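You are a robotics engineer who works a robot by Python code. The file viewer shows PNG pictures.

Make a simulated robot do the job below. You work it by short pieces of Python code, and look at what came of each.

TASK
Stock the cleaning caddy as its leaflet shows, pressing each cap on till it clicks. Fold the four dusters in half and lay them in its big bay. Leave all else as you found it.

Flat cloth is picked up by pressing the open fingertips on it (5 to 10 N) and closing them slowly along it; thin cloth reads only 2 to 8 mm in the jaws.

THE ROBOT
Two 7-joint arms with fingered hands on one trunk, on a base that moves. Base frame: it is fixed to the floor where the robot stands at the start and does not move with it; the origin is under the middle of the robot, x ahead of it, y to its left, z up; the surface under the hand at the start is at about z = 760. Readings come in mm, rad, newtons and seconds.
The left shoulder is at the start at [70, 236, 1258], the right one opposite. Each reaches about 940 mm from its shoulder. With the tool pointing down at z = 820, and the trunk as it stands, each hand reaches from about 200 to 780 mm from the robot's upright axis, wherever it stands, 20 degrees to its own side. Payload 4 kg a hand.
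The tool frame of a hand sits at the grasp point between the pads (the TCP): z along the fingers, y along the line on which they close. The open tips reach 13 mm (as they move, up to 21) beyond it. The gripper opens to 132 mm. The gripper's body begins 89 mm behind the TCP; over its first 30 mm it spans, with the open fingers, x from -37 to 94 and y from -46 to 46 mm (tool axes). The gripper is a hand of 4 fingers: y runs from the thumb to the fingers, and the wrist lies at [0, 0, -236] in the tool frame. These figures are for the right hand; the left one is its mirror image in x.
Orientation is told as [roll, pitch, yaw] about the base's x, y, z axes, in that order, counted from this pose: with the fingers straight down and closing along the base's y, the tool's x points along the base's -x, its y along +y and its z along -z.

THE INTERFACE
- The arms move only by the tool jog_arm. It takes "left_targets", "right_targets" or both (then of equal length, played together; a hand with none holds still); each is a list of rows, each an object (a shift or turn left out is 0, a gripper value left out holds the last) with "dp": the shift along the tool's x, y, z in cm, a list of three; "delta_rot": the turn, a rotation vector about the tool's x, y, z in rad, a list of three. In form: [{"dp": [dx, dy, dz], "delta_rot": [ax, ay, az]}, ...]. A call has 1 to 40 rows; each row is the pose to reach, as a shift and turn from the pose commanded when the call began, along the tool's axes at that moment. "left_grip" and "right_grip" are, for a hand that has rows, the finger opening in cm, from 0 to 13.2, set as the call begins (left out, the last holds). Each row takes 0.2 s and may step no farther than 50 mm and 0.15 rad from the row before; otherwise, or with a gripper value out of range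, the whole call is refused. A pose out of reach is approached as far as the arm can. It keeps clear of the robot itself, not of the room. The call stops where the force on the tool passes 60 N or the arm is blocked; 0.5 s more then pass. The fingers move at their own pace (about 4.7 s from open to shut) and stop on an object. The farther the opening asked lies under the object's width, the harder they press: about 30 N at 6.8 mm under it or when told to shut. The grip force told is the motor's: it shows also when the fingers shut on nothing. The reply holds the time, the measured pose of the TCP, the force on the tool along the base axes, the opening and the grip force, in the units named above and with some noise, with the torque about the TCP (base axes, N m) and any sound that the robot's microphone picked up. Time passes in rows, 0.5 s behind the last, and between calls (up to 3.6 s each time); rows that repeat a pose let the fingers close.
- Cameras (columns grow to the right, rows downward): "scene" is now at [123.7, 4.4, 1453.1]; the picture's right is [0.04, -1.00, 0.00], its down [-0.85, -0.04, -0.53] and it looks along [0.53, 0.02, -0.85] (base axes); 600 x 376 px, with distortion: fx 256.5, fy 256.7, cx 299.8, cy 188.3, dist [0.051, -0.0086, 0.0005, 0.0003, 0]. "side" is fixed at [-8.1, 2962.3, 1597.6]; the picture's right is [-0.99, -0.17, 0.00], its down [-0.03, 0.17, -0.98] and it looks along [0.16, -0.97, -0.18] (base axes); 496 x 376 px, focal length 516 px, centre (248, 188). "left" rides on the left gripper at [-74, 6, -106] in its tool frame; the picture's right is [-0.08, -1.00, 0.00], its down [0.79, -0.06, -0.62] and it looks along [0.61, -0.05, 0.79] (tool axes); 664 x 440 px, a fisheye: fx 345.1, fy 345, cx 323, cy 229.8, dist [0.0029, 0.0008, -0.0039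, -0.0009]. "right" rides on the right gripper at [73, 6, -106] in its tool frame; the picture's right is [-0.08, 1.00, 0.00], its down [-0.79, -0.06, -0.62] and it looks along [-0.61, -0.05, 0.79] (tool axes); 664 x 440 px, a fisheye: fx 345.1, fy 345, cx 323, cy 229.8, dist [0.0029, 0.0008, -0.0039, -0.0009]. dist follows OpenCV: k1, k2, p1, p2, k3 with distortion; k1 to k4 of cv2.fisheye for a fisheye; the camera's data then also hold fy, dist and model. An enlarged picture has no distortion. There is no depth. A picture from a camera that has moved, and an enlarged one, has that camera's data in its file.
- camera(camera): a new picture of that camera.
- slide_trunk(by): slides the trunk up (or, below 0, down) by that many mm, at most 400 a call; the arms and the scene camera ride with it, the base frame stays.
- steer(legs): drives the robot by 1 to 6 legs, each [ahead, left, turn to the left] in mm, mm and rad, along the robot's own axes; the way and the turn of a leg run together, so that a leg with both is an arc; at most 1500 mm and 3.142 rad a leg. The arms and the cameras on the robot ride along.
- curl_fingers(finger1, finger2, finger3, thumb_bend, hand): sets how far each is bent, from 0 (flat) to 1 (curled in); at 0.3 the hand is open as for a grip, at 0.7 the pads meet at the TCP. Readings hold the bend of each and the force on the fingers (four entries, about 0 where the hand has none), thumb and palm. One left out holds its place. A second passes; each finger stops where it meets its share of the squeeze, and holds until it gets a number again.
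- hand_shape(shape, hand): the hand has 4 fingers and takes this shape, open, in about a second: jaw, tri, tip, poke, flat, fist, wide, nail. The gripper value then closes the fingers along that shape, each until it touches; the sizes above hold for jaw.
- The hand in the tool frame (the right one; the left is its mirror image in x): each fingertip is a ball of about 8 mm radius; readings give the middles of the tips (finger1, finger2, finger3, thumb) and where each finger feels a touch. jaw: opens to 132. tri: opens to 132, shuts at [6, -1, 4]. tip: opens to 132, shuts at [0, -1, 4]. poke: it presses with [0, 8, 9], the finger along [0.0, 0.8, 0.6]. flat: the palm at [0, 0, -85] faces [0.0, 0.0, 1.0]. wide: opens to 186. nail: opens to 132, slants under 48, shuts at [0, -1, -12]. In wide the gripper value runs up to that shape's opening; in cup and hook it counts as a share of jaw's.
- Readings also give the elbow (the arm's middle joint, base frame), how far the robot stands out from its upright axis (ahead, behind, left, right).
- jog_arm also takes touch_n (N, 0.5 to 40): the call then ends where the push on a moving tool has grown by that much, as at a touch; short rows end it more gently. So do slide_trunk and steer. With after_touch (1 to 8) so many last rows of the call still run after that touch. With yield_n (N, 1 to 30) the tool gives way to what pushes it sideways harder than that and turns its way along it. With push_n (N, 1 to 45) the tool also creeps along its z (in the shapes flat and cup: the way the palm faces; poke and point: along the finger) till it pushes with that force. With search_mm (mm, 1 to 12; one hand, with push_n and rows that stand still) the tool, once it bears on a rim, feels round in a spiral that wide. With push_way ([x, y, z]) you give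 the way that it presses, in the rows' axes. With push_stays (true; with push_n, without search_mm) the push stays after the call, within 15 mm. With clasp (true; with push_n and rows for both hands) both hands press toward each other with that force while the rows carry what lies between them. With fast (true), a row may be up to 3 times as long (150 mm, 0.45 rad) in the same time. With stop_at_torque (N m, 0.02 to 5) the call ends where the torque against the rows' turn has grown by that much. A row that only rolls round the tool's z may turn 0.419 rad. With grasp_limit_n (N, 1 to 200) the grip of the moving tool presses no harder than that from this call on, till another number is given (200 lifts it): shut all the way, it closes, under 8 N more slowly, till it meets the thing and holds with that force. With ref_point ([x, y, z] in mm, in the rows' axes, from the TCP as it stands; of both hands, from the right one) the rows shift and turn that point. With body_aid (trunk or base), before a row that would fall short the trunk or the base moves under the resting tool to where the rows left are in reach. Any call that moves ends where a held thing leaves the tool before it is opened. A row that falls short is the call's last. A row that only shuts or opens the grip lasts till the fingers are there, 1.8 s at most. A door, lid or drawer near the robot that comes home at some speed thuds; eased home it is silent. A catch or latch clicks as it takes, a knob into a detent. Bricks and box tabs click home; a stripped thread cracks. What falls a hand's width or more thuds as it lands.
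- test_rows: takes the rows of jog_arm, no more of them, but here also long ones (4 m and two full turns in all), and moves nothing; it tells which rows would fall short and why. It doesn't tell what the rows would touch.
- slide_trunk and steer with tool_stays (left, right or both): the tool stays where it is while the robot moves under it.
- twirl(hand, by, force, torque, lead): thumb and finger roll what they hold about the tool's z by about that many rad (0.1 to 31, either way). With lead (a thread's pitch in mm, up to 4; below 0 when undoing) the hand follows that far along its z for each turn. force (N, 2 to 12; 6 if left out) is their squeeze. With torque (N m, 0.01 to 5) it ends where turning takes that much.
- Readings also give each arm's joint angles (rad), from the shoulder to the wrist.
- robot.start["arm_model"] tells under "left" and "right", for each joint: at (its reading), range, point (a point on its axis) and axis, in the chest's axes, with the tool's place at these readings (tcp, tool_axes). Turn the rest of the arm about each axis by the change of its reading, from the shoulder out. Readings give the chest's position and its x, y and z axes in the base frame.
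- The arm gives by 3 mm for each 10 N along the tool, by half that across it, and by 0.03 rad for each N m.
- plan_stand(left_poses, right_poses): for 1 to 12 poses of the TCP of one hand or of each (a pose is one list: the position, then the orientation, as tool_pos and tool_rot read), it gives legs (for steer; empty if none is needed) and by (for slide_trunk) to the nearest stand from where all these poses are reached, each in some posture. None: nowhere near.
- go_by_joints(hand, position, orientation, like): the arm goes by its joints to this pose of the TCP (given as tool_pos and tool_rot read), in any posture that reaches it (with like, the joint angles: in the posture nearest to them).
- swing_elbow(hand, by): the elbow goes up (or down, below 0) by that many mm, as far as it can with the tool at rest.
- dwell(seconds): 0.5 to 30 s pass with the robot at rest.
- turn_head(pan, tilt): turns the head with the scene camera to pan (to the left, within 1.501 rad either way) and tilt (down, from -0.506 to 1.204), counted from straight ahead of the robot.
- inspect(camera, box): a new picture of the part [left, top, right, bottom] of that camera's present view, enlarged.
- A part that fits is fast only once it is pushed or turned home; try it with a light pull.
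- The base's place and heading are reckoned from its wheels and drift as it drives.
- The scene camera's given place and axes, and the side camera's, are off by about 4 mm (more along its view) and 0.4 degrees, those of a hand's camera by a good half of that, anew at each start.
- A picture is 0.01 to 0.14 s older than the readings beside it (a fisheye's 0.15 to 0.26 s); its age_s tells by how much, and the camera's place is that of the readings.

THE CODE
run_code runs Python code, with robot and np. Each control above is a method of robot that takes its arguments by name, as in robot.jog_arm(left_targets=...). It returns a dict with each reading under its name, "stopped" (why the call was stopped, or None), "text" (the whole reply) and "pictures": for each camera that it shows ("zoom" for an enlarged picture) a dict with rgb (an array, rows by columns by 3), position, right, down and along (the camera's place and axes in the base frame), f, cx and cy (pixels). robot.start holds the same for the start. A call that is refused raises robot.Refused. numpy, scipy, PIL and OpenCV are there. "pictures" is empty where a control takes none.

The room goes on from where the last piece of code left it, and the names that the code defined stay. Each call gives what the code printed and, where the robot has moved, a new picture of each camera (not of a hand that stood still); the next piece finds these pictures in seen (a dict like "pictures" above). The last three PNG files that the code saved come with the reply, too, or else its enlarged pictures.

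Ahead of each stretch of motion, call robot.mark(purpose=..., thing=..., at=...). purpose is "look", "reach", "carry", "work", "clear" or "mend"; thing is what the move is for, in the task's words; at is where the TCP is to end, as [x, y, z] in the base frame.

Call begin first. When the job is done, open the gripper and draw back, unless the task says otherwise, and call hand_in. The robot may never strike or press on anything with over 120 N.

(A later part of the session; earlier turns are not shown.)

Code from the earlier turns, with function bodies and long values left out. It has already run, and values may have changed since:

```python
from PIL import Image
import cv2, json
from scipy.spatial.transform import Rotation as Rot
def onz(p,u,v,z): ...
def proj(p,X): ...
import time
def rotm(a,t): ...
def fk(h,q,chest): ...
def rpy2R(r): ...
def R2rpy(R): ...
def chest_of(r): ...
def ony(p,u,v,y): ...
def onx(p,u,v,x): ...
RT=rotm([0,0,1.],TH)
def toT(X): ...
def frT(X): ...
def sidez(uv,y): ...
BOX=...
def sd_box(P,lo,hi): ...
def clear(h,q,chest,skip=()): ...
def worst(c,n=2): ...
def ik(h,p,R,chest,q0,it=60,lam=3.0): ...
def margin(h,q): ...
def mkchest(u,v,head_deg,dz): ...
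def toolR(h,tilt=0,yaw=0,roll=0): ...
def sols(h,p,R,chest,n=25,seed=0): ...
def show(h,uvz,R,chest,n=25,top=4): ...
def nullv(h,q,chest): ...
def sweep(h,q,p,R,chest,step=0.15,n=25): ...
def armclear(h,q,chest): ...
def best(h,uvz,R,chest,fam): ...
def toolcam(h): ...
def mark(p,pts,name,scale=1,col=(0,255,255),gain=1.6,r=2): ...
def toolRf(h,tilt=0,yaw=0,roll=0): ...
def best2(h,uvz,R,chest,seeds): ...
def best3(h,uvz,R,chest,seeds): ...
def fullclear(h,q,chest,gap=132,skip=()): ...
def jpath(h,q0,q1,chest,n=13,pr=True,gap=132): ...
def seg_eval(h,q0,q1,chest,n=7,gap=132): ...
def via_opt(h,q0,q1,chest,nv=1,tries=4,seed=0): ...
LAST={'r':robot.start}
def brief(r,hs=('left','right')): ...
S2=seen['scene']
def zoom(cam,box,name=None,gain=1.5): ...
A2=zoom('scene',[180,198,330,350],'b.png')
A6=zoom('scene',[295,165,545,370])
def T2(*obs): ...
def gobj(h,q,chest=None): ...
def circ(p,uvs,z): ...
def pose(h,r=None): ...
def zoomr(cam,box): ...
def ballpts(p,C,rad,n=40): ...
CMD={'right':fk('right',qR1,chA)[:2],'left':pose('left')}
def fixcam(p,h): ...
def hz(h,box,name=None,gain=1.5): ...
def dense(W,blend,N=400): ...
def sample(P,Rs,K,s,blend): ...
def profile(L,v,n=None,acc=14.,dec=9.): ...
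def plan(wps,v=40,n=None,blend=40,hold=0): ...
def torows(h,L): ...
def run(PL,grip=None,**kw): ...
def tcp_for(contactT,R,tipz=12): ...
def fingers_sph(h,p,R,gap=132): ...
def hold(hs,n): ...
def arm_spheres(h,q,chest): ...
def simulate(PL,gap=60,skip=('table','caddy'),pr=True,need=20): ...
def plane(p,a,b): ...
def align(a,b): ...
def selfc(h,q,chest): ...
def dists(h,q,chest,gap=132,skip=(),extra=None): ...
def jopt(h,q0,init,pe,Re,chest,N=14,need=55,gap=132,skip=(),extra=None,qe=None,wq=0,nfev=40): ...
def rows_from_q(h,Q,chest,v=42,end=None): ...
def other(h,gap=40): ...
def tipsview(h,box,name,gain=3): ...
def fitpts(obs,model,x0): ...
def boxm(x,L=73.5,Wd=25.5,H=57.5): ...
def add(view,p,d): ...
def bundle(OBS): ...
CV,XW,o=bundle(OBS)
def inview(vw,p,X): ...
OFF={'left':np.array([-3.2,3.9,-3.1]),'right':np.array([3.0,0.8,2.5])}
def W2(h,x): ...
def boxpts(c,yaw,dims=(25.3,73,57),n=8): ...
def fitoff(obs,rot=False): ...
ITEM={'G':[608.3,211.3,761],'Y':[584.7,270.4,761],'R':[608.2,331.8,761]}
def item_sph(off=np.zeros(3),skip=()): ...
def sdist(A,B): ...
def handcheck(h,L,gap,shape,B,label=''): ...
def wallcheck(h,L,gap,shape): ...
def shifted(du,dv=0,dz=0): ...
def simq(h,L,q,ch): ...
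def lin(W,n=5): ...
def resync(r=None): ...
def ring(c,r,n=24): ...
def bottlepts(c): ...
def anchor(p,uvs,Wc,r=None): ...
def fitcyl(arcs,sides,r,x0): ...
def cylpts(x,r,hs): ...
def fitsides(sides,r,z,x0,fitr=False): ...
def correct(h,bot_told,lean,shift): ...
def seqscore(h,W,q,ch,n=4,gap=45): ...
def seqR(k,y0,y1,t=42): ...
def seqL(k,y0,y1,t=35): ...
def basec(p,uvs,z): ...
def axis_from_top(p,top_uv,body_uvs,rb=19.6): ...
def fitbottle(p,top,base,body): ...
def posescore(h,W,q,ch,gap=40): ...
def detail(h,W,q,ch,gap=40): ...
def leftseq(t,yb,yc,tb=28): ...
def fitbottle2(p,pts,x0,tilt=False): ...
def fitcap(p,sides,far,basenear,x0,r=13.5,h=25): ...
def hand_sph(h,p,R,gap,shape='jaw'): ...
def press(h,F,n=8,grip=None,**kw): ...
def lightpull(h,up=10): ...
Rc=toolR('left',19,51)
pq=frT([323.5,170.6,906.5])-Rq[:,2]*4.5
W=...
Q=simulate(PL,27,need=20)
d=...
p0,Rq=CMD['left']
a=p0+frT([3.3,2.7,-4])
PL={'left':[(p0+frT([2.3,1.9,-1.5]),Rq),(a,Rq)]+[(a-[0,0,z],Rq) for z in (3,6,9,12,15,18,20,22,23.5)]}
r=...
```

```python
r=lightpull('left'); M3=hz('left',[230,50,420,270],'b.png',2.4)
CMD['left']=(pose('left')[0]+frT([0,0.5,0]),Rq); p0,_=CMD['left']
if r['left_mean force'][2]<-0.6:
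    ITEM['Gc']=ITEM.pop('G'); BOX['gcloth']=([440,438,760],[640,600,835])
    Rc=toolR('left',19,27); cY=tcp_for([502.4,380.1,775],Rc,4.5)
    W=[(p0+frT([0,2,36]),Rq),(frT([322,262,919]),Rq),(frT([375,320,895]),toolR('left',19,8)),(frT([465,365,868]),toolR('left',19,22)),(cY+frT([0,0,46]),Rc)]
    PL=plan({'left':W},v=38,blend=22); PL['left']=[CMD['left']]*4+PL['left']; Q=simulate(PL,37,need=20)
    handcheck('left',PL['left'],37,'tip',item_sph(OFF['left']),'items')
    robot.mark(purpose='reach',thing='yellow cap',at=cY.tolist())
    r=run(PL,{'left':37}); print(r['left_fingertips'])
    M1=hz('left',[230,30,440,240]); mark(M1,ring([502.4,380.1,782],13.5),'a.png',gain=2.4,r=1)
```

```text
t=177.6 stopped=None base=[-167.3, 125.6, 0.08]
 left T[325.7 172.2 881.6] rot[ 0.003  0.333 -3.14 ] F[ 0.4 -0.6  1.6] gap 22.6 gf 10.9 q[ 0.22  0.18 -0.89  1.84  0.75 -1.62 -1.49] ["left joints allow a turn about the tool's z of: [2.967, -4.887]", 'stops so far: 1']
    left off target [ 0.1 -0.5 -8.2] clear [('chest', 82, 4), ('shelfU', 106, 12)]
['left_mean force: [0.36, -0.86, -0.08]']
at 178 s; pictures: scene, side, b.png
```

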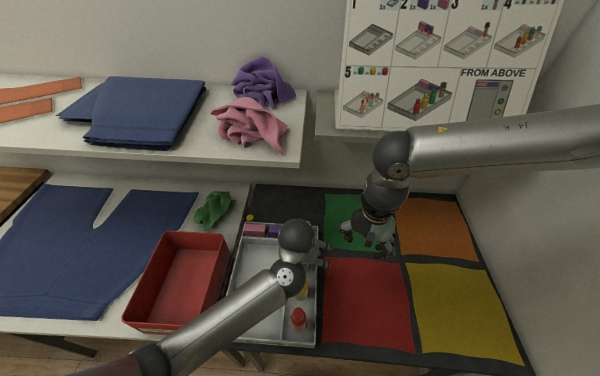

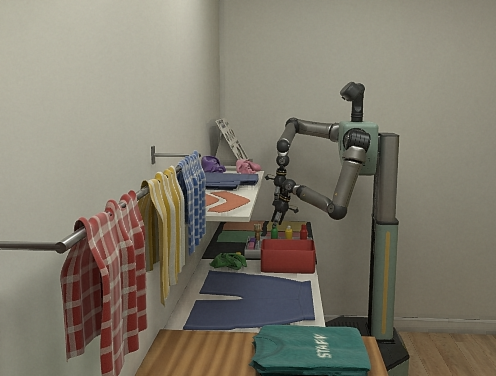

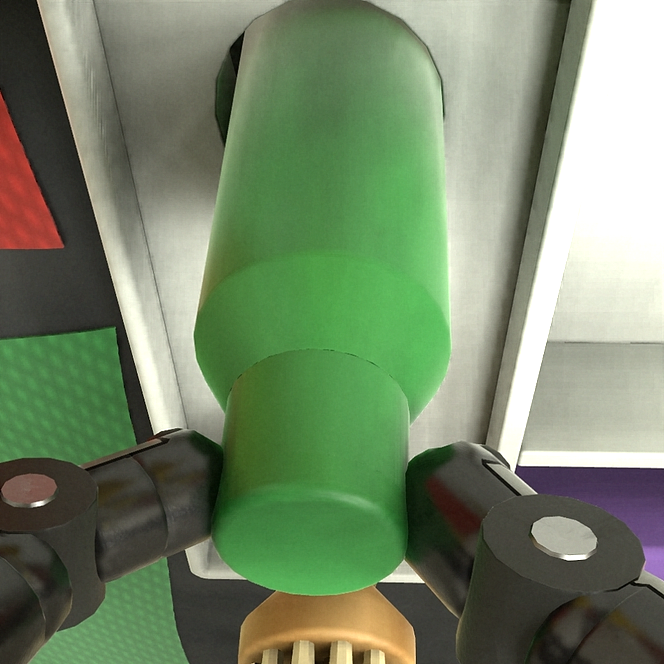

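```python
CMD['left']=(pose('left')[0],Rq)
r=lightpull('left',3.5); M3=hz('left',[230,50,420,270],'b.png',2.4)
CMD['left']=(pose('left')[0]+frT([0,0.5,0]),Rq); p0,_=CMD['left']
if r['left_mean force'][2]<-0.6:
    ITEM['Gc']=ITEM.pop('G'); BOX['gcloth']=([440,438,760],[640,600,835])
    Rc=toolR('left',19,27); cY=tcp_for([502.4,380.1,775],Rc,4.5)
    r=run({'left':[(p0-[0,0,z],Rq) for z in (1.5,2.5)]}); p0,_=CMD['left']
    W=[(p0+frT([0,2,36]),Rq),(frT([322,262,919]),Rq),(frT([375,320,895]),toolR('left',19,8)),(frT([465,365,868]),toolR('left',19,22)),(cY+frT([0,0,46]),Rc)]
    PL=plan({'left':W},v=38,blend=22); PL['left']=[CMD['left']]*4+PL['left']; Q=simulate(PL,37,need=20)
    handcheck('left',PL['left'],37,'tip',item_sph(OFF['left']),'items')
    robot.mark(purpose='reach',thing='yellow cap',at=cY.tolist())
    r=run(PL,{'left':37}); print(r['left_fingertips'])
    M1=hz('left',[230,30,440,240]); mark(M1,ring([502.4,380.1,782],13.5),'a.png',gain=2.4,r=1)
```

```text
t=178.6 stopped=None base=[-167.3, 125.6, 0.08]
 left T[325.5 172.7 884.1] rot[ 0.002  0.333 -3.14 ] F[ 0.6 -1.  -1.4] gap 22.6 gf 10.9 q[ 0.22  0.18 -0.89  1.85  0.75 -1.63 -1.48] ["left joints allow a turn about the tool's z of: [2.967, -4.887]", 'stops so far: 1']
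    left off target [-0.2  0.4 -1. ] clear [('chest', 83, 4), ('shelfU', 105, 12)]
['left_mean force: [0.52, -0.97, -1.33]']
t=179.3 stopped=None base=[-167.3, 125.6, 0.08]
 left T[325.4 172.6 881.8] rot[ 0.003  0.333 -3.14 ] F[ 0.6 -1.  -0.6] gap 22.6 gf 11.5 q[ 0.22  0.18 -0.89  1.85  0.74 -1.62 -1.49] ["left joints allow a turn about the tool's z of: [2.967, -4.887]", 'stops so far: 1']
    left off target [-0.1 -0.6  0.2] clear [('chest', 82, 4), ('shelfU', 106, 12)]
 sim left 17 rows clear (13, 'gcloth', 28, 16) margin (0.28, 6, 6) err 0.1 q [ 0.44 -0.07 -0.13  1.16  0.7  -1.27 -1.65]
Traceback (most recent call last):
  File "code122", line 10, in <module>
    PL=plan({'left':W},v=38,blend=22); PL['left']=[CMD['left']]*4+PL['left']; Q=simulate(PL,37,need=20)
                                                                                ~~~~~~~~^^^^^^^^^^^^^^^
  File "code35", line 26, in simulate
    if not ok and need>-99: raise RuntimeError('sim gate')
                            ^^^^^^^^^^^^^^^^^^^^^^^^^^^^^^
RuntimeError: sim gate
at 179 s; pictures: scene, side, b.png
```

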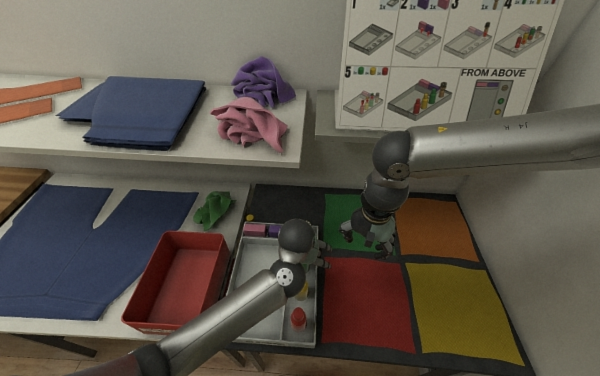

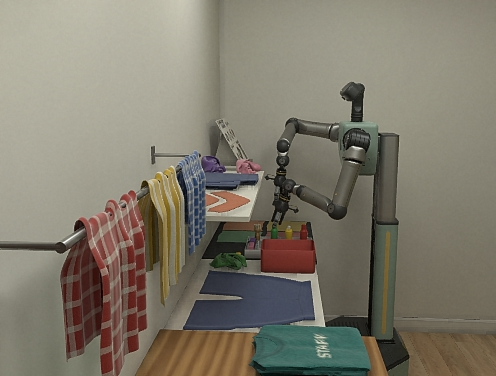

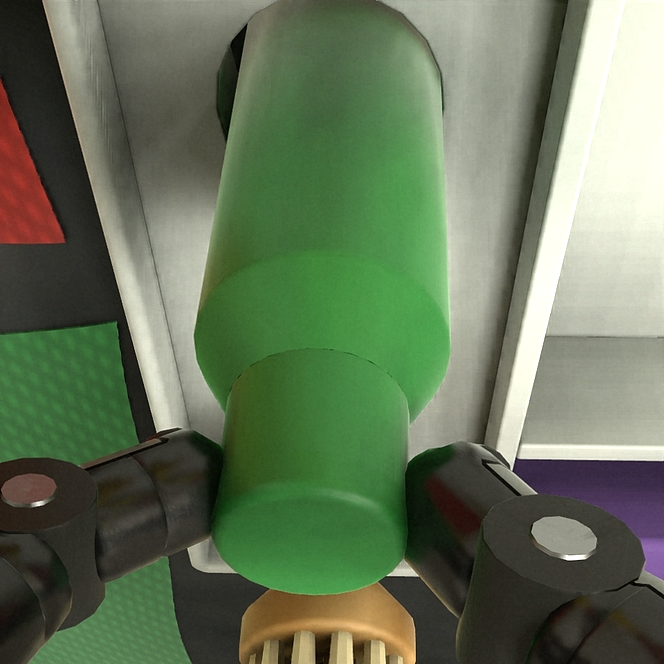

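```python
print([toT(onz(S2,*uv,z)) for uv,z in [((216,183),770),((208,195),775),((198,203),775),((186,215),765),((211,178),790)]])
Q=simulate(PL,37,need=10)
handcheck('left',PL['left'],37,'tip',item_sph(OFF['left']),'items')
robot.mark(purpose='reach',thing='yellow cap',at=cY.tolist())
r=run(PL,{'left':37}); print(r['left_fingertips'])
M1=hz('left',[230,30,440,240]); mark(M1,ring([502.4,380.1,782],13.5),'a.png',gain=2.4,r=1)
```

```text
[array([595.4, 459. , 770. ]), array([533.8, 467.7, 775. ]), array([497. , 490.2, 775. ]), array([452.9, 517.8, 765. ]), array([600.4, 473.6, 790. ])]
 sim left 17 rows clear (13, 'gcloth', 28, 16) margin (0.28, 6, 6) err 0.1 q [ 0.44 -0.07 -0.13  1.16  0.7  -1.27 -1.65]
   items [0, 0, 0, 0, 1, 11, 12, 17, 12, 18, 36, 35, 61, 87, 104, 115, 114] (0.2, 17, 26)
t=184.1 stopped=None base=[-167.3, 125.6, 0.08]
 left T[499.5 379.1 824.3] rot[ 0.005  0.33  -2.588] F[ 0.4 -0.6  0.1] gap 37.2 gf 0.0 q[ 0.42 -0.05 -0.15  1.2   0.67 -1.29 -1.61] ["left joints allow a turn about the tool's z of: [4.538, -0.698]", 'stops so far: 1']
    left off target [-1.6 -0.4 -1. ] clear [('gcloth', 14, 28), ('chest', 60, 4)]
[[-23.6, 103.7, -11.3], [0.0, 26.9, 5.1], [22.6, 102.7, -11.6], [-0.4, -27.8, 4.3]]
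at 184 s; pictures: scene, left, side, a.png
```

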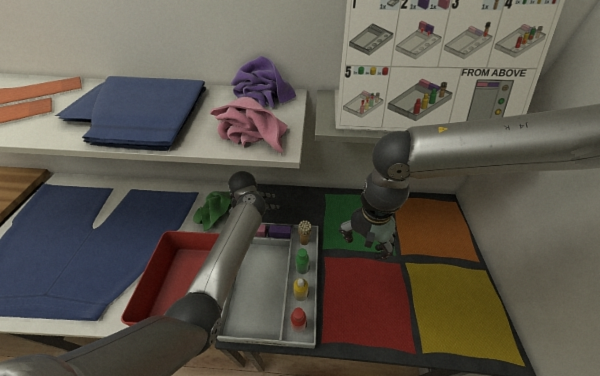

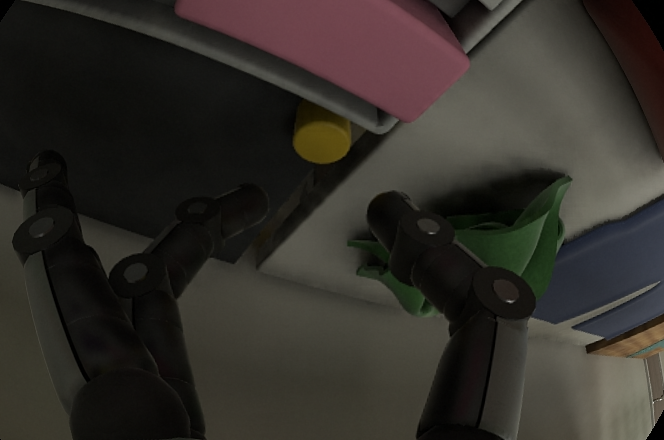

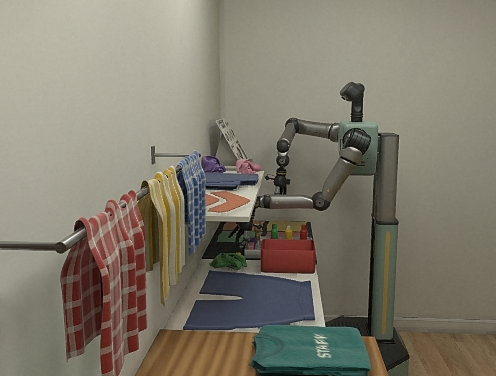

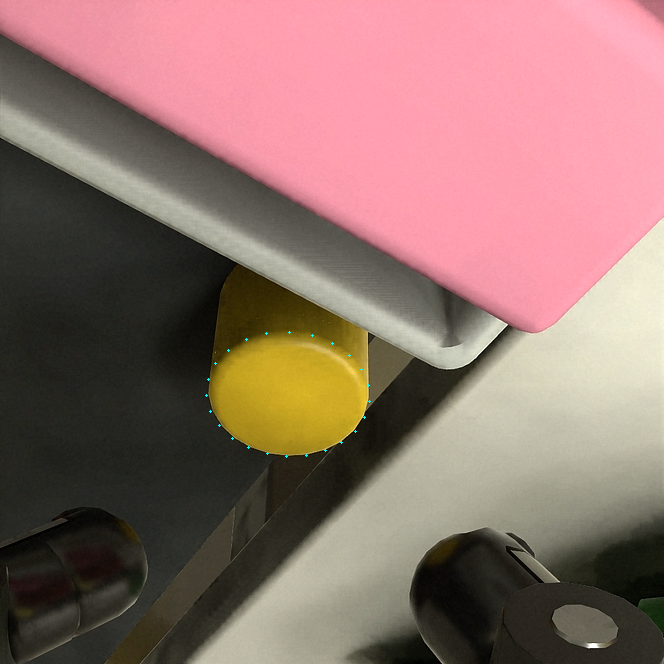

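```python
BOX['gcloth']=([445,455,760],[640,600,835])
cY=tcp_for([503.6,379.8,775],Rc,4.5)
PL=plan({'left':[(cY+frT([0,0,30]),Rc),(cY,Rc)]},v=10,blend=10); simulate(PL,37,need=10)
r=run(PL,touch_n=4)
if r['stopped'] is None:
    r=run(hold(['left'],4),{'left':14},grasp_limit_n=25); print(r['left_fingertips'],r['left_finger forces'],r.get('left_touch'))
    if r['left_gripper_force']>6 and r['left_finger_gap']>18:
        p0,_=CMD['left']; Rq=toolR('left',19,-10)
        pq=frT([245.3,171,906])-Rq[:,2]*4.5
        W=[(p0+frT([2,0,66]),Rc),(frT([440,345,875]),toolR('left',19,18)),(frT([340,312,900]),toolR('left',19,3)),(frT([255,262,921]),Rq),(pq+frT([0,20,6]),Rq),(pq,Rq)]
        PL=plan({'left':W},v=35,blend=22); Q=simulate(PL,27,need=18)
        handcheck('left',PL['left'],27,'tip',item_sph(OFF['left']),'items')
        robot.mark(purpose='carry',thing='yellow cap',at=pq.tolist())
        r=run(PL); print(r['left_fingertips'],r['left_finger forces'])
        M3=hz('left',[230,50,420,270],'a.png',2.4)
        M4=zoom('side',[266,205,311,245],'b.png',2.0)
```

```text
sim left 6 rows clear (24, 'gcloth', 27, 4) margin (0.31, 2, 5) err 0.1 q [ 0.45 -0.09 -0.06  1.02  0.57 -1.13 -1.57]
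t=186.4 stopped=None base=[-167.3, 125.6, 0.08]
 left T[501.5 378.5 778.7] rot[ 0.005  0.33  -2.588] F[-0.1 -0.6  0.1] gap 37.2 gf 0.0 q[ 0.44 -0.1  -0.05  1.04  0.59 -1.13 -1.6 ] ["left joints allow a turn about the tool's z of: [4.538, -0.524]", 'stops so far: 1']
    left off target [-0.8 -0.6 -0.6] clear [('gcloth', 26, 27), ('bin', 45, 14)]
t=188.3 stopped=None base=[-167.3, 125.6, 0.08]
 left T[501.4 378.4 778.5] rot[ 0.005  0.33  -2.588] F[ 0.4 -0.5  0.3] gap 23.8 gf 24.4 q[ 0.44 -0.1  -0.05  1.04  0.59 -1.13 -1.6 ] ["left joints allow a turn about the tool's z of: [4.538, -0.524]", 'stops so far: 1']
    left off target [-0.9 -0.7 -0.8] clear [('gcloth', 28, 27), ('bin', 45, 14)]
[[-22.2, 85.7, 1.0], [0.0, 16.4, 4.3], [23.5, 79.2, 2.6], [-0.3, -19.6, 2.0]] [0.0, 22.4, 0.1, 0.0, 22.0, 0.1] [None, [-0.2, 12.8, 2.9], None, [0.3, -12.9, 1.3]]
 sim left 16 rows clear (25, 'gcloth', 27, 0) margin (0.28, 6, 14) err 0.1 q [ 0.23  0.37 -1.1   2.12  0.7  -1.73 -1.29]
   items [109, 111, 116, 87, 55, 32, 35, 26, 21, 27, 25, 27, 29, 21, 21, 22] (21.4, 17, 12)
t=191.9 stopped=None base=[-167.3, 125.6, 0.08]
 left T[243.6 170.3 910.4] rot[0.004 0.33  3.056] F[ 0.5 -0.4 -0.1] gap 23.8 gf 25.2 q[ 0.23  0.37 -1.1   2.12  0.67 -1.73 -1.25] ["left joints allow a turn about the tool's z of: [2.618, -4.538]", 'stops so far: 1']
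    left off target [-0.2 -0.9  0.1] clear [('chest', 105, 9), ('bin', 133, 5)]
[[-22.5, 78.0, 4.1], [0.0, 16.4, 4.3], [23.1, 78.4, 3.8], [-0.3, -19.6, 2.0]] [0.0, 22.6, 0.0, 0.0, 22.2, 0.0]
at 192 s; pictures: scene, left, side, a.png, b.png
```

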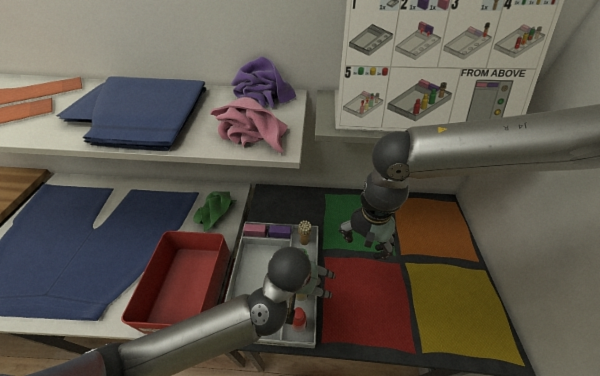

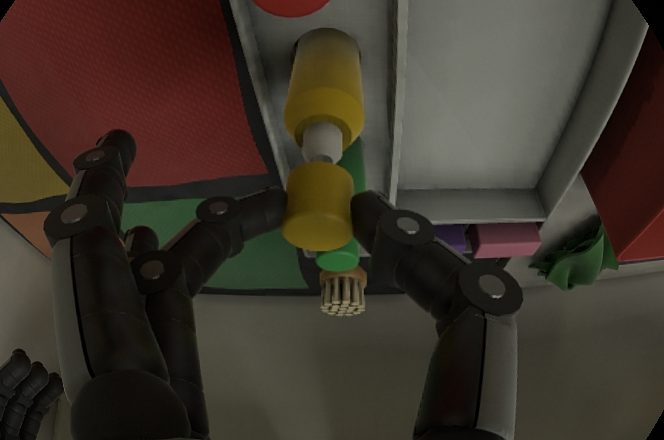

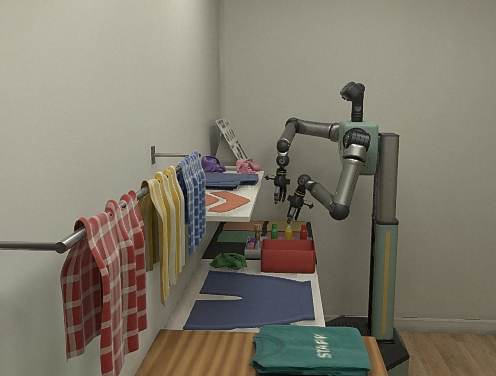

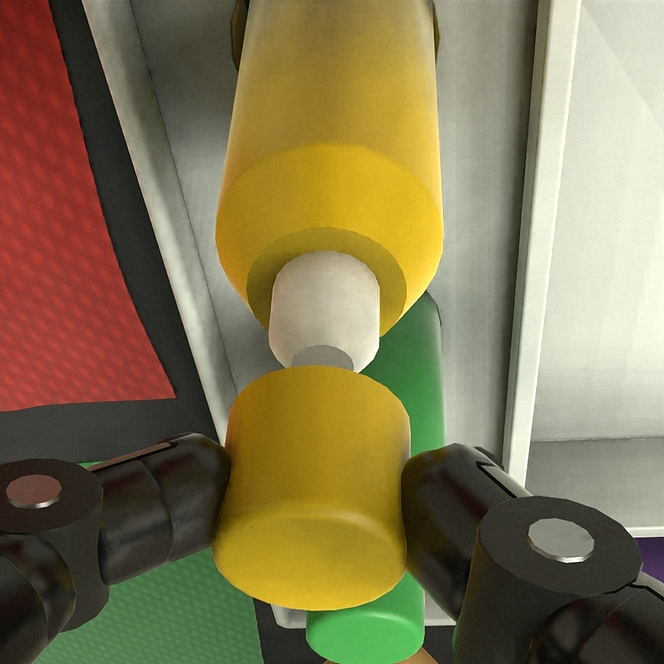

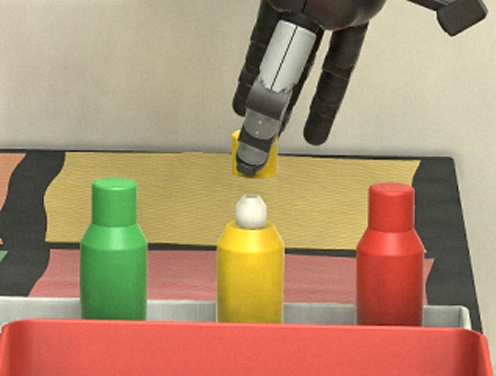

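```python
p0,Rq=CMD['left']; a=p0+frT([2.2,0,-4])
PL={'left':[(p0+frT([1.6,0,-1.5]),Rq),(a,Rq)]+[(a-[0,0,z],Rq) for z in (3,6,9,12,15,18,21,23,25)]}; simulate(PL,27,need=20)
robot.mark(purpose='work',thing='yellow cap',at=(a-[0,0,25]).tolist())
r=run(PL,touch_n=5)
if r['left_tool_pos'][2]<p0[2]-23:
    r=press('left',18,8); snap='snap' in r['text']
    if snap:
        r=lightpull('left',11)
M3=hz('left',[230,50,420,270],'b.png',2.4)
```

```text
sim left 11 rows clear (107, 'chest', 9, 0) margin (0.29, 6, 0) err 0.0 q [ 0.15  0.34 -1.05  2.05  0.69 -1.63 -1.34]
t=194.6 stopped=None base=[-167.3, 125.6, 0.08]
 left T[245.7 170.6 881.4] rot[0.005 0.33  3.054] F[ 0.4 -0.3  0.1] gap 23.8 gf 25.0 q[ 0.16  0.34 -1.06  2.06  0.68 -1.64 -1.32] ["left joints allow a turn about the tool's z of: [2.793, -4.712]", 'stops so far: 1']
    left off target [-0.4 -0.6  0.1] clear [('chest', 113, 8), ('bin', 139, 5)]
t=196.3 stopped=None base=[-167.3, 125.6, 0.08]
 left T[246.7 169.6 878.9] rot[0.009 0.337 3.056] F[-0.7  1.6 17.8] gap 24.4 gf 25.0 q[ 0.14  0.34 -1.04  2.05  0.68 -1.62 -1.33] ["left joints allow a turn about the tool's z of: [2.967, -4.712]", 'heard: snap', 'stops so far: 1']
    left off target [ 0.6 -1.7 -2.4] clear [('chest', 112, 4), ('bin', 141, 5)]
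t=197.5 stopped=None base=[-167.3, 125.5, 0.08]
 left T[245.9 170.4 882.3] rot[0.005 0.33  3.054] F[ 0.4 -0.9 -1.4] gap 24.0 gf 25.5 q[ 0.16  0.34 -1.05  2.06  0.67 -1.64 -1.31] ["left joints allow a turn about the tool's z of: [2.793, -4.712]", 'stops so far: 1']
    left off target [-0.8  0.9 -7.6] clear [('chest', 113, 8), ('bin', 139, 5)]
['left_mean force: [0.41, -0.79, -1.34]']
at 198 s; pictures: scene, left, side, b.png
```

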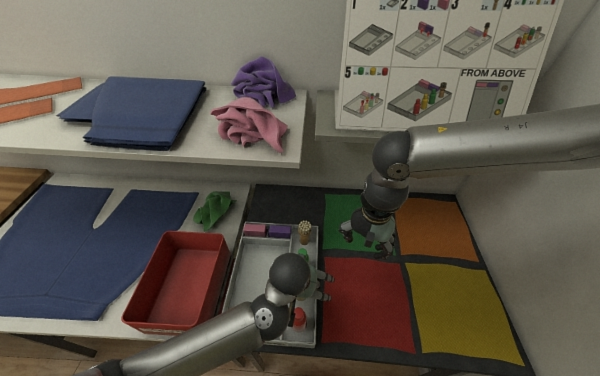

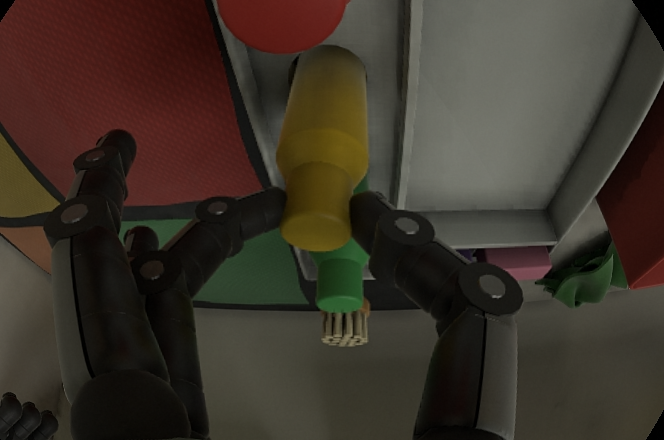

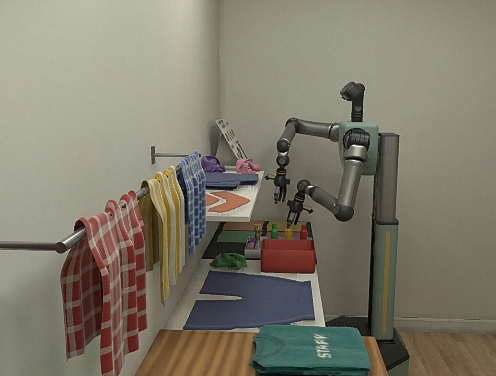

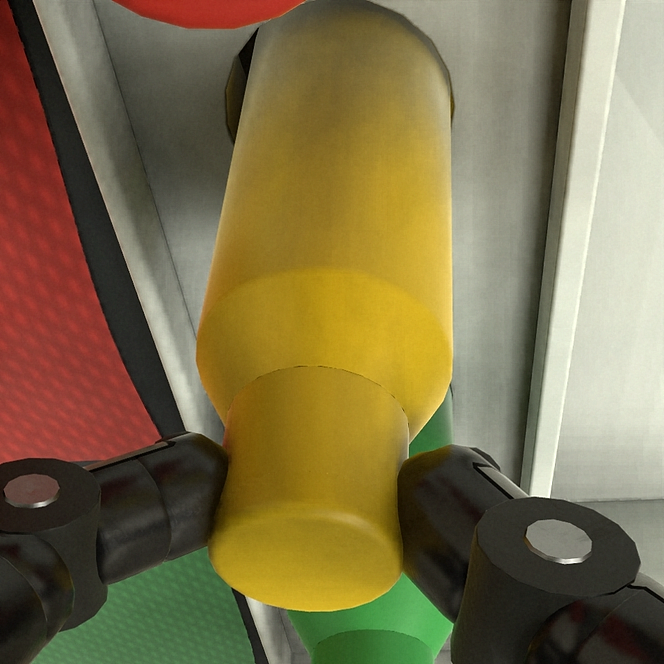

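```python
ITEM['Yc']=ITEM.pop('Y')
Image.fromarray(np.clip(A6['rgb']*1.6,0,255).astype(np.uint8)).save('a.png')
def ortho(p,u0,u1,v0,v1,z=763,s=1.2,off=(0,0,0),gain=1.7,grid=50):
    U=np.arange(u1,u0,-1/s); V=np.arange(v1,v0,-1/s); UU,VV=np.meshgrid(U,V,indexing='ij')
    P=(np.stack([UU.ravel(),VV.ravel(),np.full(UU.size,float(z))],1)+np.array(off))@RT.T; uv=proj(p,P).astype(np.float32).reshape(*UU.shape,2)
    im=cv2.remap(p['rgb'],uv[...,0],uv[...,1],cv2.INTER_CUBIC); im=np.ascontiguousarray(np.clip(im*gain,0,255).astype(np.uint8))
    raw=im.copy()
    if grid:
        for u in range(int(np.ceil(u0/grid))*grid,int(u1),grid):
            y=int((u1-u)*s); cv2.putText(im,str(u),(2,y+4),0,0.35,(255,255,255),1)
            for v in range(int(np.ceil(v0/grid))*grid,int(v1),grid):
                x=int((v1-v)*s); cv2.drawMarker(im,(x,y),(255,255,255),cv2.MARKER_CROSS,5,1)
        for v in range(int(np.ceil(v0/grid))*grid,int(v1),grid): cv2.putText(im,str(v),(int((v1-v)*s)-10,10),0,0.35,(255,255,255),1)
    return im,raw,UU,VV
def shiftcam(p,vw):
    c=CV[vw]; q=dict(p); Rr_=Rot.from_rotvec(c[3:]/1000).as_matrix(); q['position']=np.array(p['position'])+c[:3]
    for k in('right','down','along'): q[k]=Rr_@np.array(p[k])
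    return q
im,raw,UU,VV=ortho(shiftcam(A6,'s2'),90,710,-450,130); Image.fromarray(im).save('b.png')
def colmask(raw,name):
    hsv=cv2.cvtColor(raw,cv2.COLOR_RGB2HSV); H,S,V=[hsv[...,i].astype(int) for i in range(3)]
    m={'red':((H<7)|(H>170)),'orange':(H>=7)&(H<19),'yellow':(H>=19)&(H<35),'green':(H>45)&(H<85)}[name]&(S>110)&(V>35)
    m=cv2.morphologyEx(m.astype(np.uint8),cv2.MORPH_OPEN,np.ones((3,3),np.uint8)); n,lab,stt,_=cv2.connectedComponentsWithStats(m)
    return lab==(1+stt[1:,4].argmax()) if n>1 else m>0
DUST={}
for k in ('red','yellow','green','orange'):
    m=colmask(raw,k); P=np.stack([UU[m],VV[m]],1).astype(np.float32); rect=cv2.minAreaRect(P); c=P.mean(0); DUST[k]=c
    print(k,c.round(1),'area side',np.sqrt(m.sum())/1.2,'u',P[:,0].min(),P[:,0].max(),'v',P[:,1].min(),P[:,1].max(),np.round(rect[1]),round(rect[2],1))
A2s=shiftcam(A2,'s2'); print('bay',[toT(onz(A2s,*uv,806)) for uv in [(217,66),(348,72),(311,338),(135,328)]])
```

```text
red [258.8 -25.4] area side 250.41770659795162 u 128.33333 389.16666 v -155.0 104.166664 [258. 260.] 89.6
yellow [ 261.  -291.1] area side 251.12386275390966 u 129.16667 391.66666 v -420.83334 -162.5 [256. 262.] 89.2
green [537.1 -22.4] area side 243.7069050223148 u 410.0 664.1667 v -149.16667 105.0 [251. 256.] 88.6
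orange [ 539.5 -288.7] area side 252.55774917168287 u 406.66666 671.6667 v -419.16666 -159.16667 [258. 265.] 88.8
bay [array([403.9, 378. , 806. ]), array([407. , 219.4, 806. ]), array([122.6, 213.5, 806. ]), array([118.8, 375.6, 806. ])]
at 198 s; pictures: a.png, b.png
```

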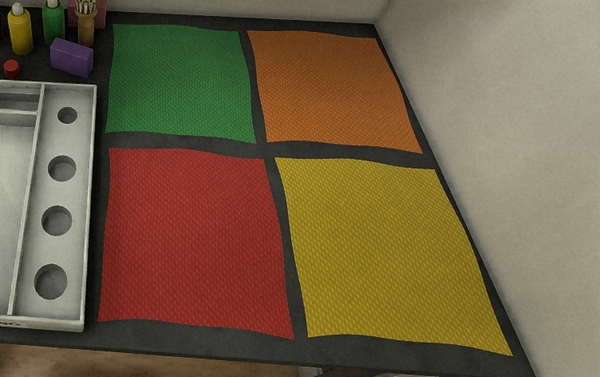

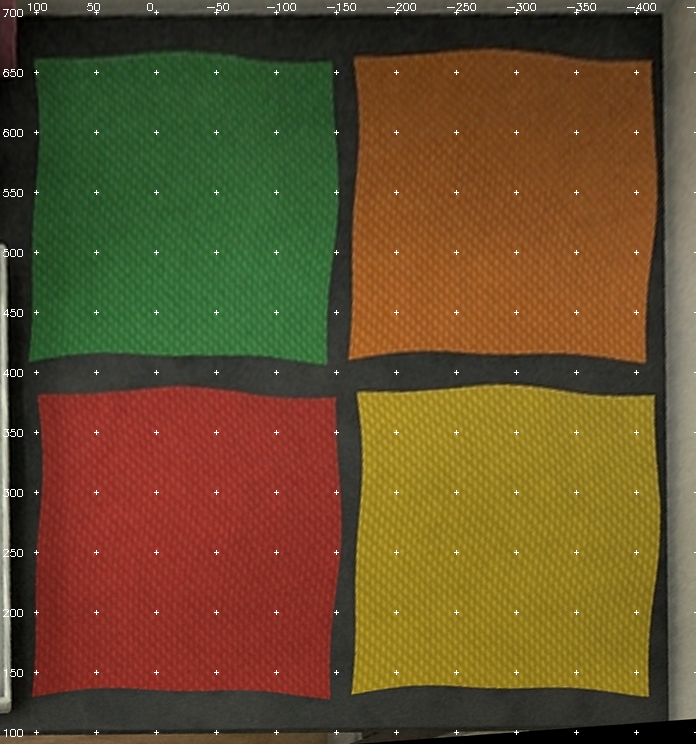

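```python
print(LAST['r']['stands out'])
N1=zoom('side',[320,290,430,376],'a.png',2.0)
N2=hz('right',[230,230,480,440],'b.png',2.2)
N3=zoom('scene',[150,320,450,376],'c.png',2.2)
```

```text
[560.0, 290.0, 400.0, 450.0]
at 198 s; pictures: a.png, b.png, c.png
```

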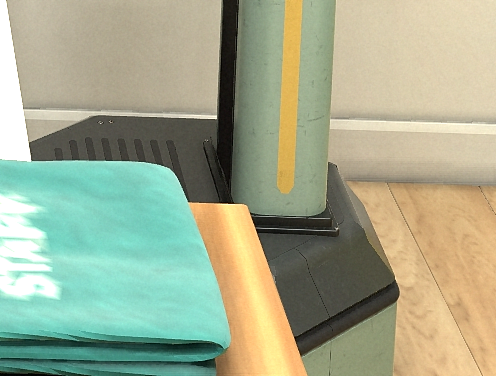

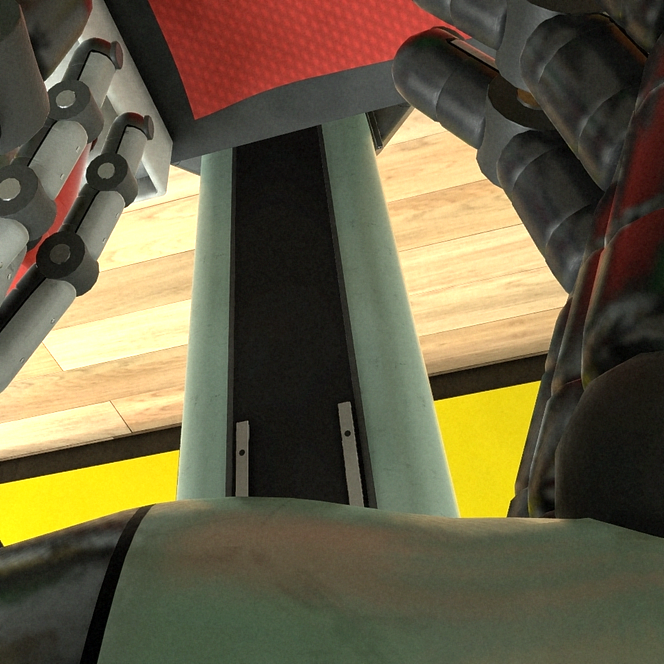

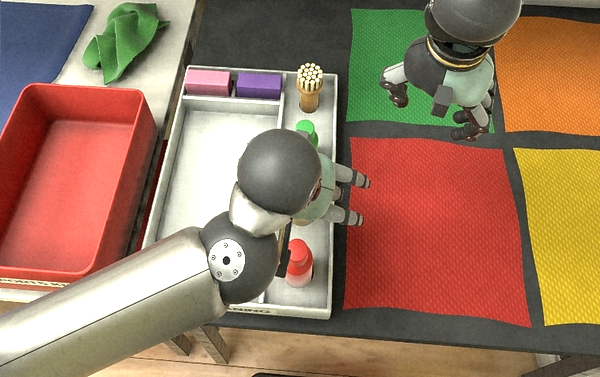

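```python
bx,by,bh=LAST['r']['robot x, y, heading']
for z in (250,300,350):
    print(z,[(rotm([0,0,1.],-bh)@(onz(N1,*uv,z)-[bx,by,0]))[:2].round() for uv in [(398,292),(338,165),(300,352),(95,116),(150,116),(32,141)]])
```

```text
250 [array([-238.,  250.]), array([-233.,  -93.]), array([-97., 400.]), array([  79., -223.]), array([   1., -229.]), array([ 172., -133.])]
300 [array([-215.,  345.]), array([-210.,   15.]), array([-79., 489.]), array([  90., -110.]), array([  16., -116.]), array([180., -23.])]
350 [array([-192.,  440.]), array([-187.,  123.]), array([-61., 579.]), array([102.,   3.]), array([30., -3.]), array([188.,  86.])]
at 198 s; pictures: none, as the robot has not moved
```

```python
BOX['rwall']=([-1500,-700,0],[900,-422,2500])
BOX['bottles']=([143,146,760],[445,192,892])
def arm_spheres(h,q,chest):
    p,R,pts,axs=fk(h,q,chest); S=[]
    for t in np.linspace(0,1,6): S.append([*(pts[1]+(pts[3]-pts[1])*t),(66 if t==0 else 55) if t<1 else 58])
    for t,rr in zip(np.linspace(0,1,7)[1:],(50,46,44,44,44,44)): S.append([*(pts[3]+(pts[4]-pts[3])*t),rr])
    S.append([*pts[5],42]); S.append([*(p-R[:,2]*180),33])
    sx=1 if h=='right' else -1
    for l,r_ in [((0,0,-118),48),((sx*82,6,-114),19),((sx*55,6,-125),16),((-sx*44,0,-118),20)]:
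        S.append([*(p+R@np.array(l,float)),r_])
    return np.array(S),p,R,pts
BL=None
def armd(h,q,ch):
    S=arm_spheres(h,q,ch)[0][:14]; P=S[:,:3]@RT
    lo=np.array([b[0] for b in BOX.values()],float)[:,None,:]; hi=np.array([b[1] for b in BOX.values()],float)[:,None,:]
    d=np.maximum(lo-P,P-hi); D=np.linalg.norm(np.maximum(d,0),axis=2)+np.minimum(d.max(2),0)-S[:,3]
    Pc=(S[:,:3]-ch[0])@ch[1]
    c=min((sd_box(Pc[4:],[-50,-165,-172],[128,165,100])-S[4:,3]).min(),(sd_box(Pc[4:],[-40,-80,100],[150,80,300])-S[4:,3]).min(),(sd_box(Pc[2:4],[-50,-160,-172],[128,160,100])-52).min()+25)
    return min(D.min(),c),S
SEEDS=[[1.8,0.4,-2.0,1.7,-1.0,0,1.5],[0.6,0.1,-0.3,1.4,0.2,-1.6,-1.5],[1.2,0.3,-1.2,1.0,-1.0,-0.7,0.3],[0.3,0.4,-1.1,2.0,0.7,-1.7,-1.2]]
def goodset(h,uvz,R,ch):
    p=frT(uvz); out=[]
    for s in SEEDS:
        q,e=ik(h,p,R,ch,s,it=30)
        if e>0.5 or any(np.abs(q-o[1])[:6].max()<0.25 for o in out): continue
        for qq in sweep(h,q,p,R,ch,0.2,12):
            d,S=armd(h,qq,ch); out.append((min(d/30,margin(h,qq)[:6].min()/0.15,2),qq,S))
    return sorted(out,key=lambda x:-x[0])
def pair(pl,Rl,pr,Rr,ch):
    A=goodset('left',pl,Rl,ch)[:8]
    if not A or A[0][0]<0: return (-1,None,None)
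    B=goodset('right',pr,Rr,ch)[:8]; best=(-1,None,None)
    for a in A:
        for b in B:
            s=min(a[0],b[0],sdist(a[2][2:13],b[2][2:13])[0]/35)
            if s>best[0]: best=(round(s,2),a[1],b[1])
    return best
def baseok(u,v,hd_): return v>=-424+(280 if abs(hd_)<5 else 350)
Lv=toolR('left',0,0); Rv=toolR('right',0,0)
t0=time.time()
for k in ('orange','green','yellow','red'):
    cu,cv=DUST[k]; res=[]
    us=(-100,-20) if cu>400 else (-260,-160); 
    for u in us:
        for v in ((-70,30) if cv<-200 else (0,100,200)):
            for hd_ in (0,-20,-40):
                for dz in (-60,60):
                    if not baseok(u,v,hd_): continue
                    b=pair([cu+83,cv,775],Lv,[cu-83,cv,775],Rv,mkchest(u,v,hd_,dz)); res.append((b[0],(u,v,hd_,dz),b[1],b[2]))
    res.sort(key=lambda x:-x[0]); print(k,round(time.time()-t0))
    for x in res[:6]: print('  ',x[0],x[1],*[None if a is None else a.round(1) for a in x[2:]])
```

```text
orange 1
   1.03 (-20, 30, -40, 60) [ 0.9 -0.1 -0.1  0.4  0.  -1.3 -0.8] [ 0.9 -0.2 -0.8  0.5 -1.1 -1.  -0.5]
   0.52 (-20, 30, -40, -60) [ 0.8 -0.1 -0.1  0.9  0.3 -1.7 -1. ] [ 1.7 -0.2 -2.4  1.1 -0.9  0.5  0.8]
   0.06 (-20, -70, -40, -60) [ 0.6 -0.   0.1  1.3 -0.2 -1.9 -0.8] [ 0.7 -0.4 -1.   1.   1.3 -2.  -2.5]
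   -0.17 (-20, -70, -40, 60) [ 0.6 -0.  -0.   1.   0.4 -1.6 -1.2] [ 0.9 -0.3 -0.9  0.5 -1.2 -1.  -0.3]
   -1 (-100, -70, 0, -60) None None
   -1 (-100, -70, 0, 60) None None
green 3
   1.16 (-20, 100, -20, 60) [ 0.7 -0.1 -0.2  0.8 -0.6 -1.5 -0.5] [ 1.3 -0.1 -2.   1.2 -1.1 -0.1  0.9]
   1.16 (-20, 200, -20, -60) [ 1.1 -0.2 -0.2  0.4 -0.9 -1.5 -0.1] [ 1.8  0.1 -2.4  1.6 -0.8  0.3  1.2]
   0.92 (-20, 0, 0, -60) [ 1.1 -0.2 -0.4  0.4 -1.3 -1.3  0.1] [ 1.5  0.2 -1.8  1.6 -1.3 -0.1  1.4]
   0.75 (-20, 100, -20, -60) [ 0.8 -0.2  0.2  1.  -1.1 -1.9 -0.1] [ 1.8 -0.1 -2.3  1.5 -0.8  0.3  1.3]
   0.57 (-20, 0, 0, 60) [ 0.9 -0.3 -0.3  0.4 -0.4 -1.3 -0.8] [ 0.2 -0.1 -0.6  1.5  0.5 -1.7 -1.4]
   0.47 (-20, 200, -40, 60) [ 0.5  0.   0.   1.  -0.2 -1.6 -0.7] [ 0.8 -0.3 -0.8  0.6 -1.2 -1.2 -0.4]
yellow 4
   1.36 (-160, -70, -20, 60) [ 1.3 -0.1 -1.9  0.8 -1.1 -0.   1.4] [-0.1  0.  -0.4  1.9 -0.  -1.8 -1.5]
   1.24 (-160, 30, -40, 60) [ 1.4  0.1 -2.2  1.  -0.9  0.2  1.8] [ 0.2 -0.  -0.7  1.5  0.6 -1.8 -2.2]
   1.17 (-260, -70, -20, 60) [ 0.9 -0.2 -0.3  0.4 -0.5 -1.3 -0.3] [ 0.2 -0.1 -0.4  1.5  0.1 -1.7 -1.6]
   1.05 (-160, -70, -40, 60) [ 1.5  0.3 -2.3  1.4 -0.9  0.   1.8] [ 0.2 -0.1 -0.9  1.6  0.5 -1.8 -1.9]
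   0.85 (-260, 30, -40, 60) [ 0.9 -0.  -0.2  0.5 -0.7 -1.3 -0. ] [ 0.6 -0.2 -0.4  0.9 -1.1 -1.5 -0.7]
   0.57 (-260, 30, -40, -60) [ 1.6  0.1 -2.2  0.8 -1.1  0.4  1.5] [ 1.8 -0.2 -2.4  1.3 -0.7  0.4  0.9]
red 5
   1.88 (-260, 100, -20, -60) [ 1.6  0.2 -2.   1.1 -1.2  0.2  1.3] [ 1.8 -0.1 -2.3  1.7 -0.8  0.2  1.4]
   1.76 (-160, 200, -20, 60) [ 1.2 -0.1 -1.8  0.8 -1.2 -0.1  1.3] [ 1.5  0.3 -2.3  1.8 -0.9 -0.2  1.1]
   1.74 (-260, 100, -20, 60) [ 0.7 -0.  -0.3  0.8 -1.1 -1.4  0.2] [ 1.2  0.  -1.9  1.3 -1.2 -0.2  0.9]
   1.71 (-160, 0, 0, -60) [ 1.6  0.1 -2.   1.4 -1.2  0.1  1.4] [ 1.8  0.  -2.2  2.1 -0.9 -0.1  2. ]
   1.65 (-160, 0, 0, 60) [ 1.2  0.  -1.8  1.1 -1.2 -0.2  1.1] [ 1.5  0.  -2.3  1.9 -0.9 -0.3  1.7]
   1.55 (-260, 200, -40, -60) [ 1.7  0.4 -2.2  1.3 -1.   0.3  1.6] [ 1.6 -0.2 -1.9  1.3 -1.2  0.1  0.8]
at 198 s; pictures: none, as the robot has not moved
```

```python
def goodF1(h,uvz,R,ch):
    p=frT(uvz); out=[]
    for s in ([0.6,0.1,-0.3,1.4,0.2,-1.6,-1.5],[0.9,0,-0.2,0.6,-0.3,-1.3,-1.0]):
        q,e=ik(h,p,R,ch,s,it=30)
        if e>0.5: continue
        for qq in sweep(h,q,p,R,ch,0.2,10):
            if qq[5]>-0.9 or abs(qq[4])>0.9: continue
            d,S=armd(h,qq,ch); out.append((min(d/30,margin(h,qq)[:6].min()/0.15,2),qq,S))
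        break
    return sorted(out,key=lambda x:-x[0])
def pairF1(pl,Rl,pr,Rr,ch):
    A=goodF1('left',pl,Rl,ch)[:4]
    if not A or A[0][0]<0: return (-1,None,None)
    B=goodF1('right',pr,Rr,ch)[:4]; best=(-1,None,None)
    for a in A:
        for b in B:
            s=min(a[0],b[0],sdist(a[2][2:13],b[2][2:13])[0]/35)
            if s>best[0]: best=(round(s,2),a[1],b[1])
    return best
t0=time.time()
for k in ('orange','green','yellow','red'):
    cu,cv=DUST[k]; res=[]
    for u in ((-100,-60,-20,20) if cu>400 else (-320,-260,-200,-140)):
        for v in ((-130,-70,-20,30) if cv<-200 else (0,70,140,210)):
            for hd_ in (0,-15,-30,-45):
                for dz in (0,60,120):
                    if not baseok(u,v,hd_): continue
                    b=pairF1([cu+83,cv,775],Lv,[cu-83,cv,775],Rv,mkchest(u,v,hd_,dz)); res.append((b[0],(u,v,hd_,dz),b[1],b[2]))
    res.sort(key=lambda x:-x[0]); print(k,round(time.time()-t0))
    for x in res[:6]: print('  ',x[0],x[1],*[None if a is None else a.round(1) for a in x[2:]])
```

```text
orange 3
   1.01 (20, 30, -30, 0) [ 1.  -0.2 -0.3  0.4 -0.6 -1.4 -0.2] [ 0.4 -0.1 -0.5  1.5  0.3 -1.9 -2. ]
   0.91 (20, -20, -30, 0) [ 0.7 -0.2 -0.2  0.9 -0.2 -1.6 -0.6] [ 0.3 -0.1 -0.6  1.5  0.4 -1.9 -1.9]
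   0.86 (20, -70, -30, 120) [ 0.7 -0.1 -0.2  0.7 -0.4 -1.3 -0.5] [ 0.4 -0.1 -0.5  1.1 -0.8 -1.5 -0.8]
   0.75 (20, 30, -45, 120) [ 0.7 -0.1  0.   0.6  0.2 -1.3 -1. ] [ 0.8 -0.3 -0.8  0.5 -0.9 -1.1 -0.8]
   0.69 (-20, -20, -30, 0) [ 0.8 -0.2 -0.1  0.7 -0.1 -1.5 -0.8] [ 0.5 -0.2 -0.7  1.2  0.8 -1.8 -2.2]
   0.66 (20, -20, -30, 60) [ 0.7 -0.2 -0.2  0.7 -0.1 -1.4 -0.7] [ 0.3 -0.1 -0.5  1.4  0.4 -1.7 -1.9]
green 7
   0.97 (20, 0, 0, 60) [ 0.7 -0.2 -0.4  0.7 -0.7 -1.4 -0.4] [ 0.2  0.  -0.8  1.6  0.8 -1.8 -1.6]
   0.9 (20, 70, -15, 60) [ 0.6 -0.1 -0.2  1.  -0.6 -1.6 -0.5] [ 0.2 -0.1 -0.8  1.5  0.5 -1.7 -1.6]
   0.85 (-20, 140, -15, 0) [ 0.9 -0.2 -0.2  0.6 -0.7 -1.5 -0.3] [ 0.3 -0.1 -0.5  1.6  0.2 -1.9 -1.5]
   0.85 (20, 210, -30, 0) [ 0.6 -0.1 -0.1  1.  -0.6 -1.7 -0.3] [ 0.4 -0.1 -0.7  1.5  0.6 -1.9 -1.9]
   0.8 (20, 140, -15, 60) [ 0.7 -0.2 -0.3  0.8 -0.3 -1.5 -0.7] [ 0.2 -0.  -0.6  1.6  0.3 -1.8 -1.6]
   0.77 (-20, 70, -15, 0) [ 0.7 -0.1 -0.1  0.9 -0.9 -1.6 -0.3] [ 0.4 -0.1 -0.8  1.5  0.7 -1.9 -1.7]
yellow 10
   1.28 (-200, 30, -30, 60) [ 0.9 -0.2 -0.5  0.4 -0.8 -1.2  0.1] [ 0.2  0.  -0.6  1.5  0.8 -1.8 -2.3]
   1.25 (-200, -20, -30, 120) [ 0.9 -0.1 -0.6  0.4 -0.8 -1.   0.2] [ 0.2 -0.1 -0.3  1.3 -0.9 -1.6 -0.9]
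   1.23 (-200, -20, -30, 60) [ 0.7 -0.1 -0.3  0.8 -0.8 -1.5  0.1] [ 0.2 -0.  -0.6  1.6  0.4 -1.8 -1.9]
   1.2 (-140, -70, -30, 120) [ 0.4 -0.1 -0.3  1.1 -0.8 -1.5  0.1] [-0.   0.  -0.6  1.6 -0.1 -1.6 -1.5]
   1.18 (-140, -20, -30, 120) [ 0.6 -0.1 -0.5  0.8 -0.9 -1.3  0.3] [-0.   0.  -0.5  1.6  0.2 -1.6 -1.8]
   1.14 (-200, -70, -30, 60) [ 0.5 -0.1 -0.1  1.1 -0.9 -1.6  0. ] [ 0.2 -0.  -0.7  1.6  0.6 -1.8 -1.9]
red 15
   1.37 (-140, 140, -30, 120) [ 0.3 -0.  -0.2  1.3 -0.9 -1.5  0. ] [-0.   0.  -0.7  1.6 -0.2 -1.6 -1.2]
   1.35 (-260, 140, -15, 60) [ 0.9 -0.2 -0.5  0.4 -0.8 -1.2 -0.1] [ 0.2 -0.  -0.6  1.6  0.5 -1.8 -1.7]
   1.25 (-140, 0, -15, 120) [ 0.2 -0.  -0.2  1.4 -0.8 -1.6 -0.3] [-0.   0.  -0.8  1.6 -0.2 -1.6 -0.8]
   1.21 (-200, 70, -15, 120) [ 0.5 -0.1 -0.4  1.  -0.8 -1.4 -0.2] [ 0.  -0.  -0.7  1.6  0.1 -1.6 -1.2]
   1.21 (-140, 70, -30, 120) [ 0.1 -0.  -0.   1.5 -0.8 -1.6 -0.2] [ 0.  -0.  -0.9  1.6  0.  -1.6 -1.2]
   1.16 (-200, 210, -30, 120) [ 0.6 -0.  -0.4  0.8 -0.8 -1.3  0.1] [ 0.1 -0.1 -0.5  1.4 -0.4 -1.6 -1.3]
at 198 s; pictures: none, as the robot has not moved
```

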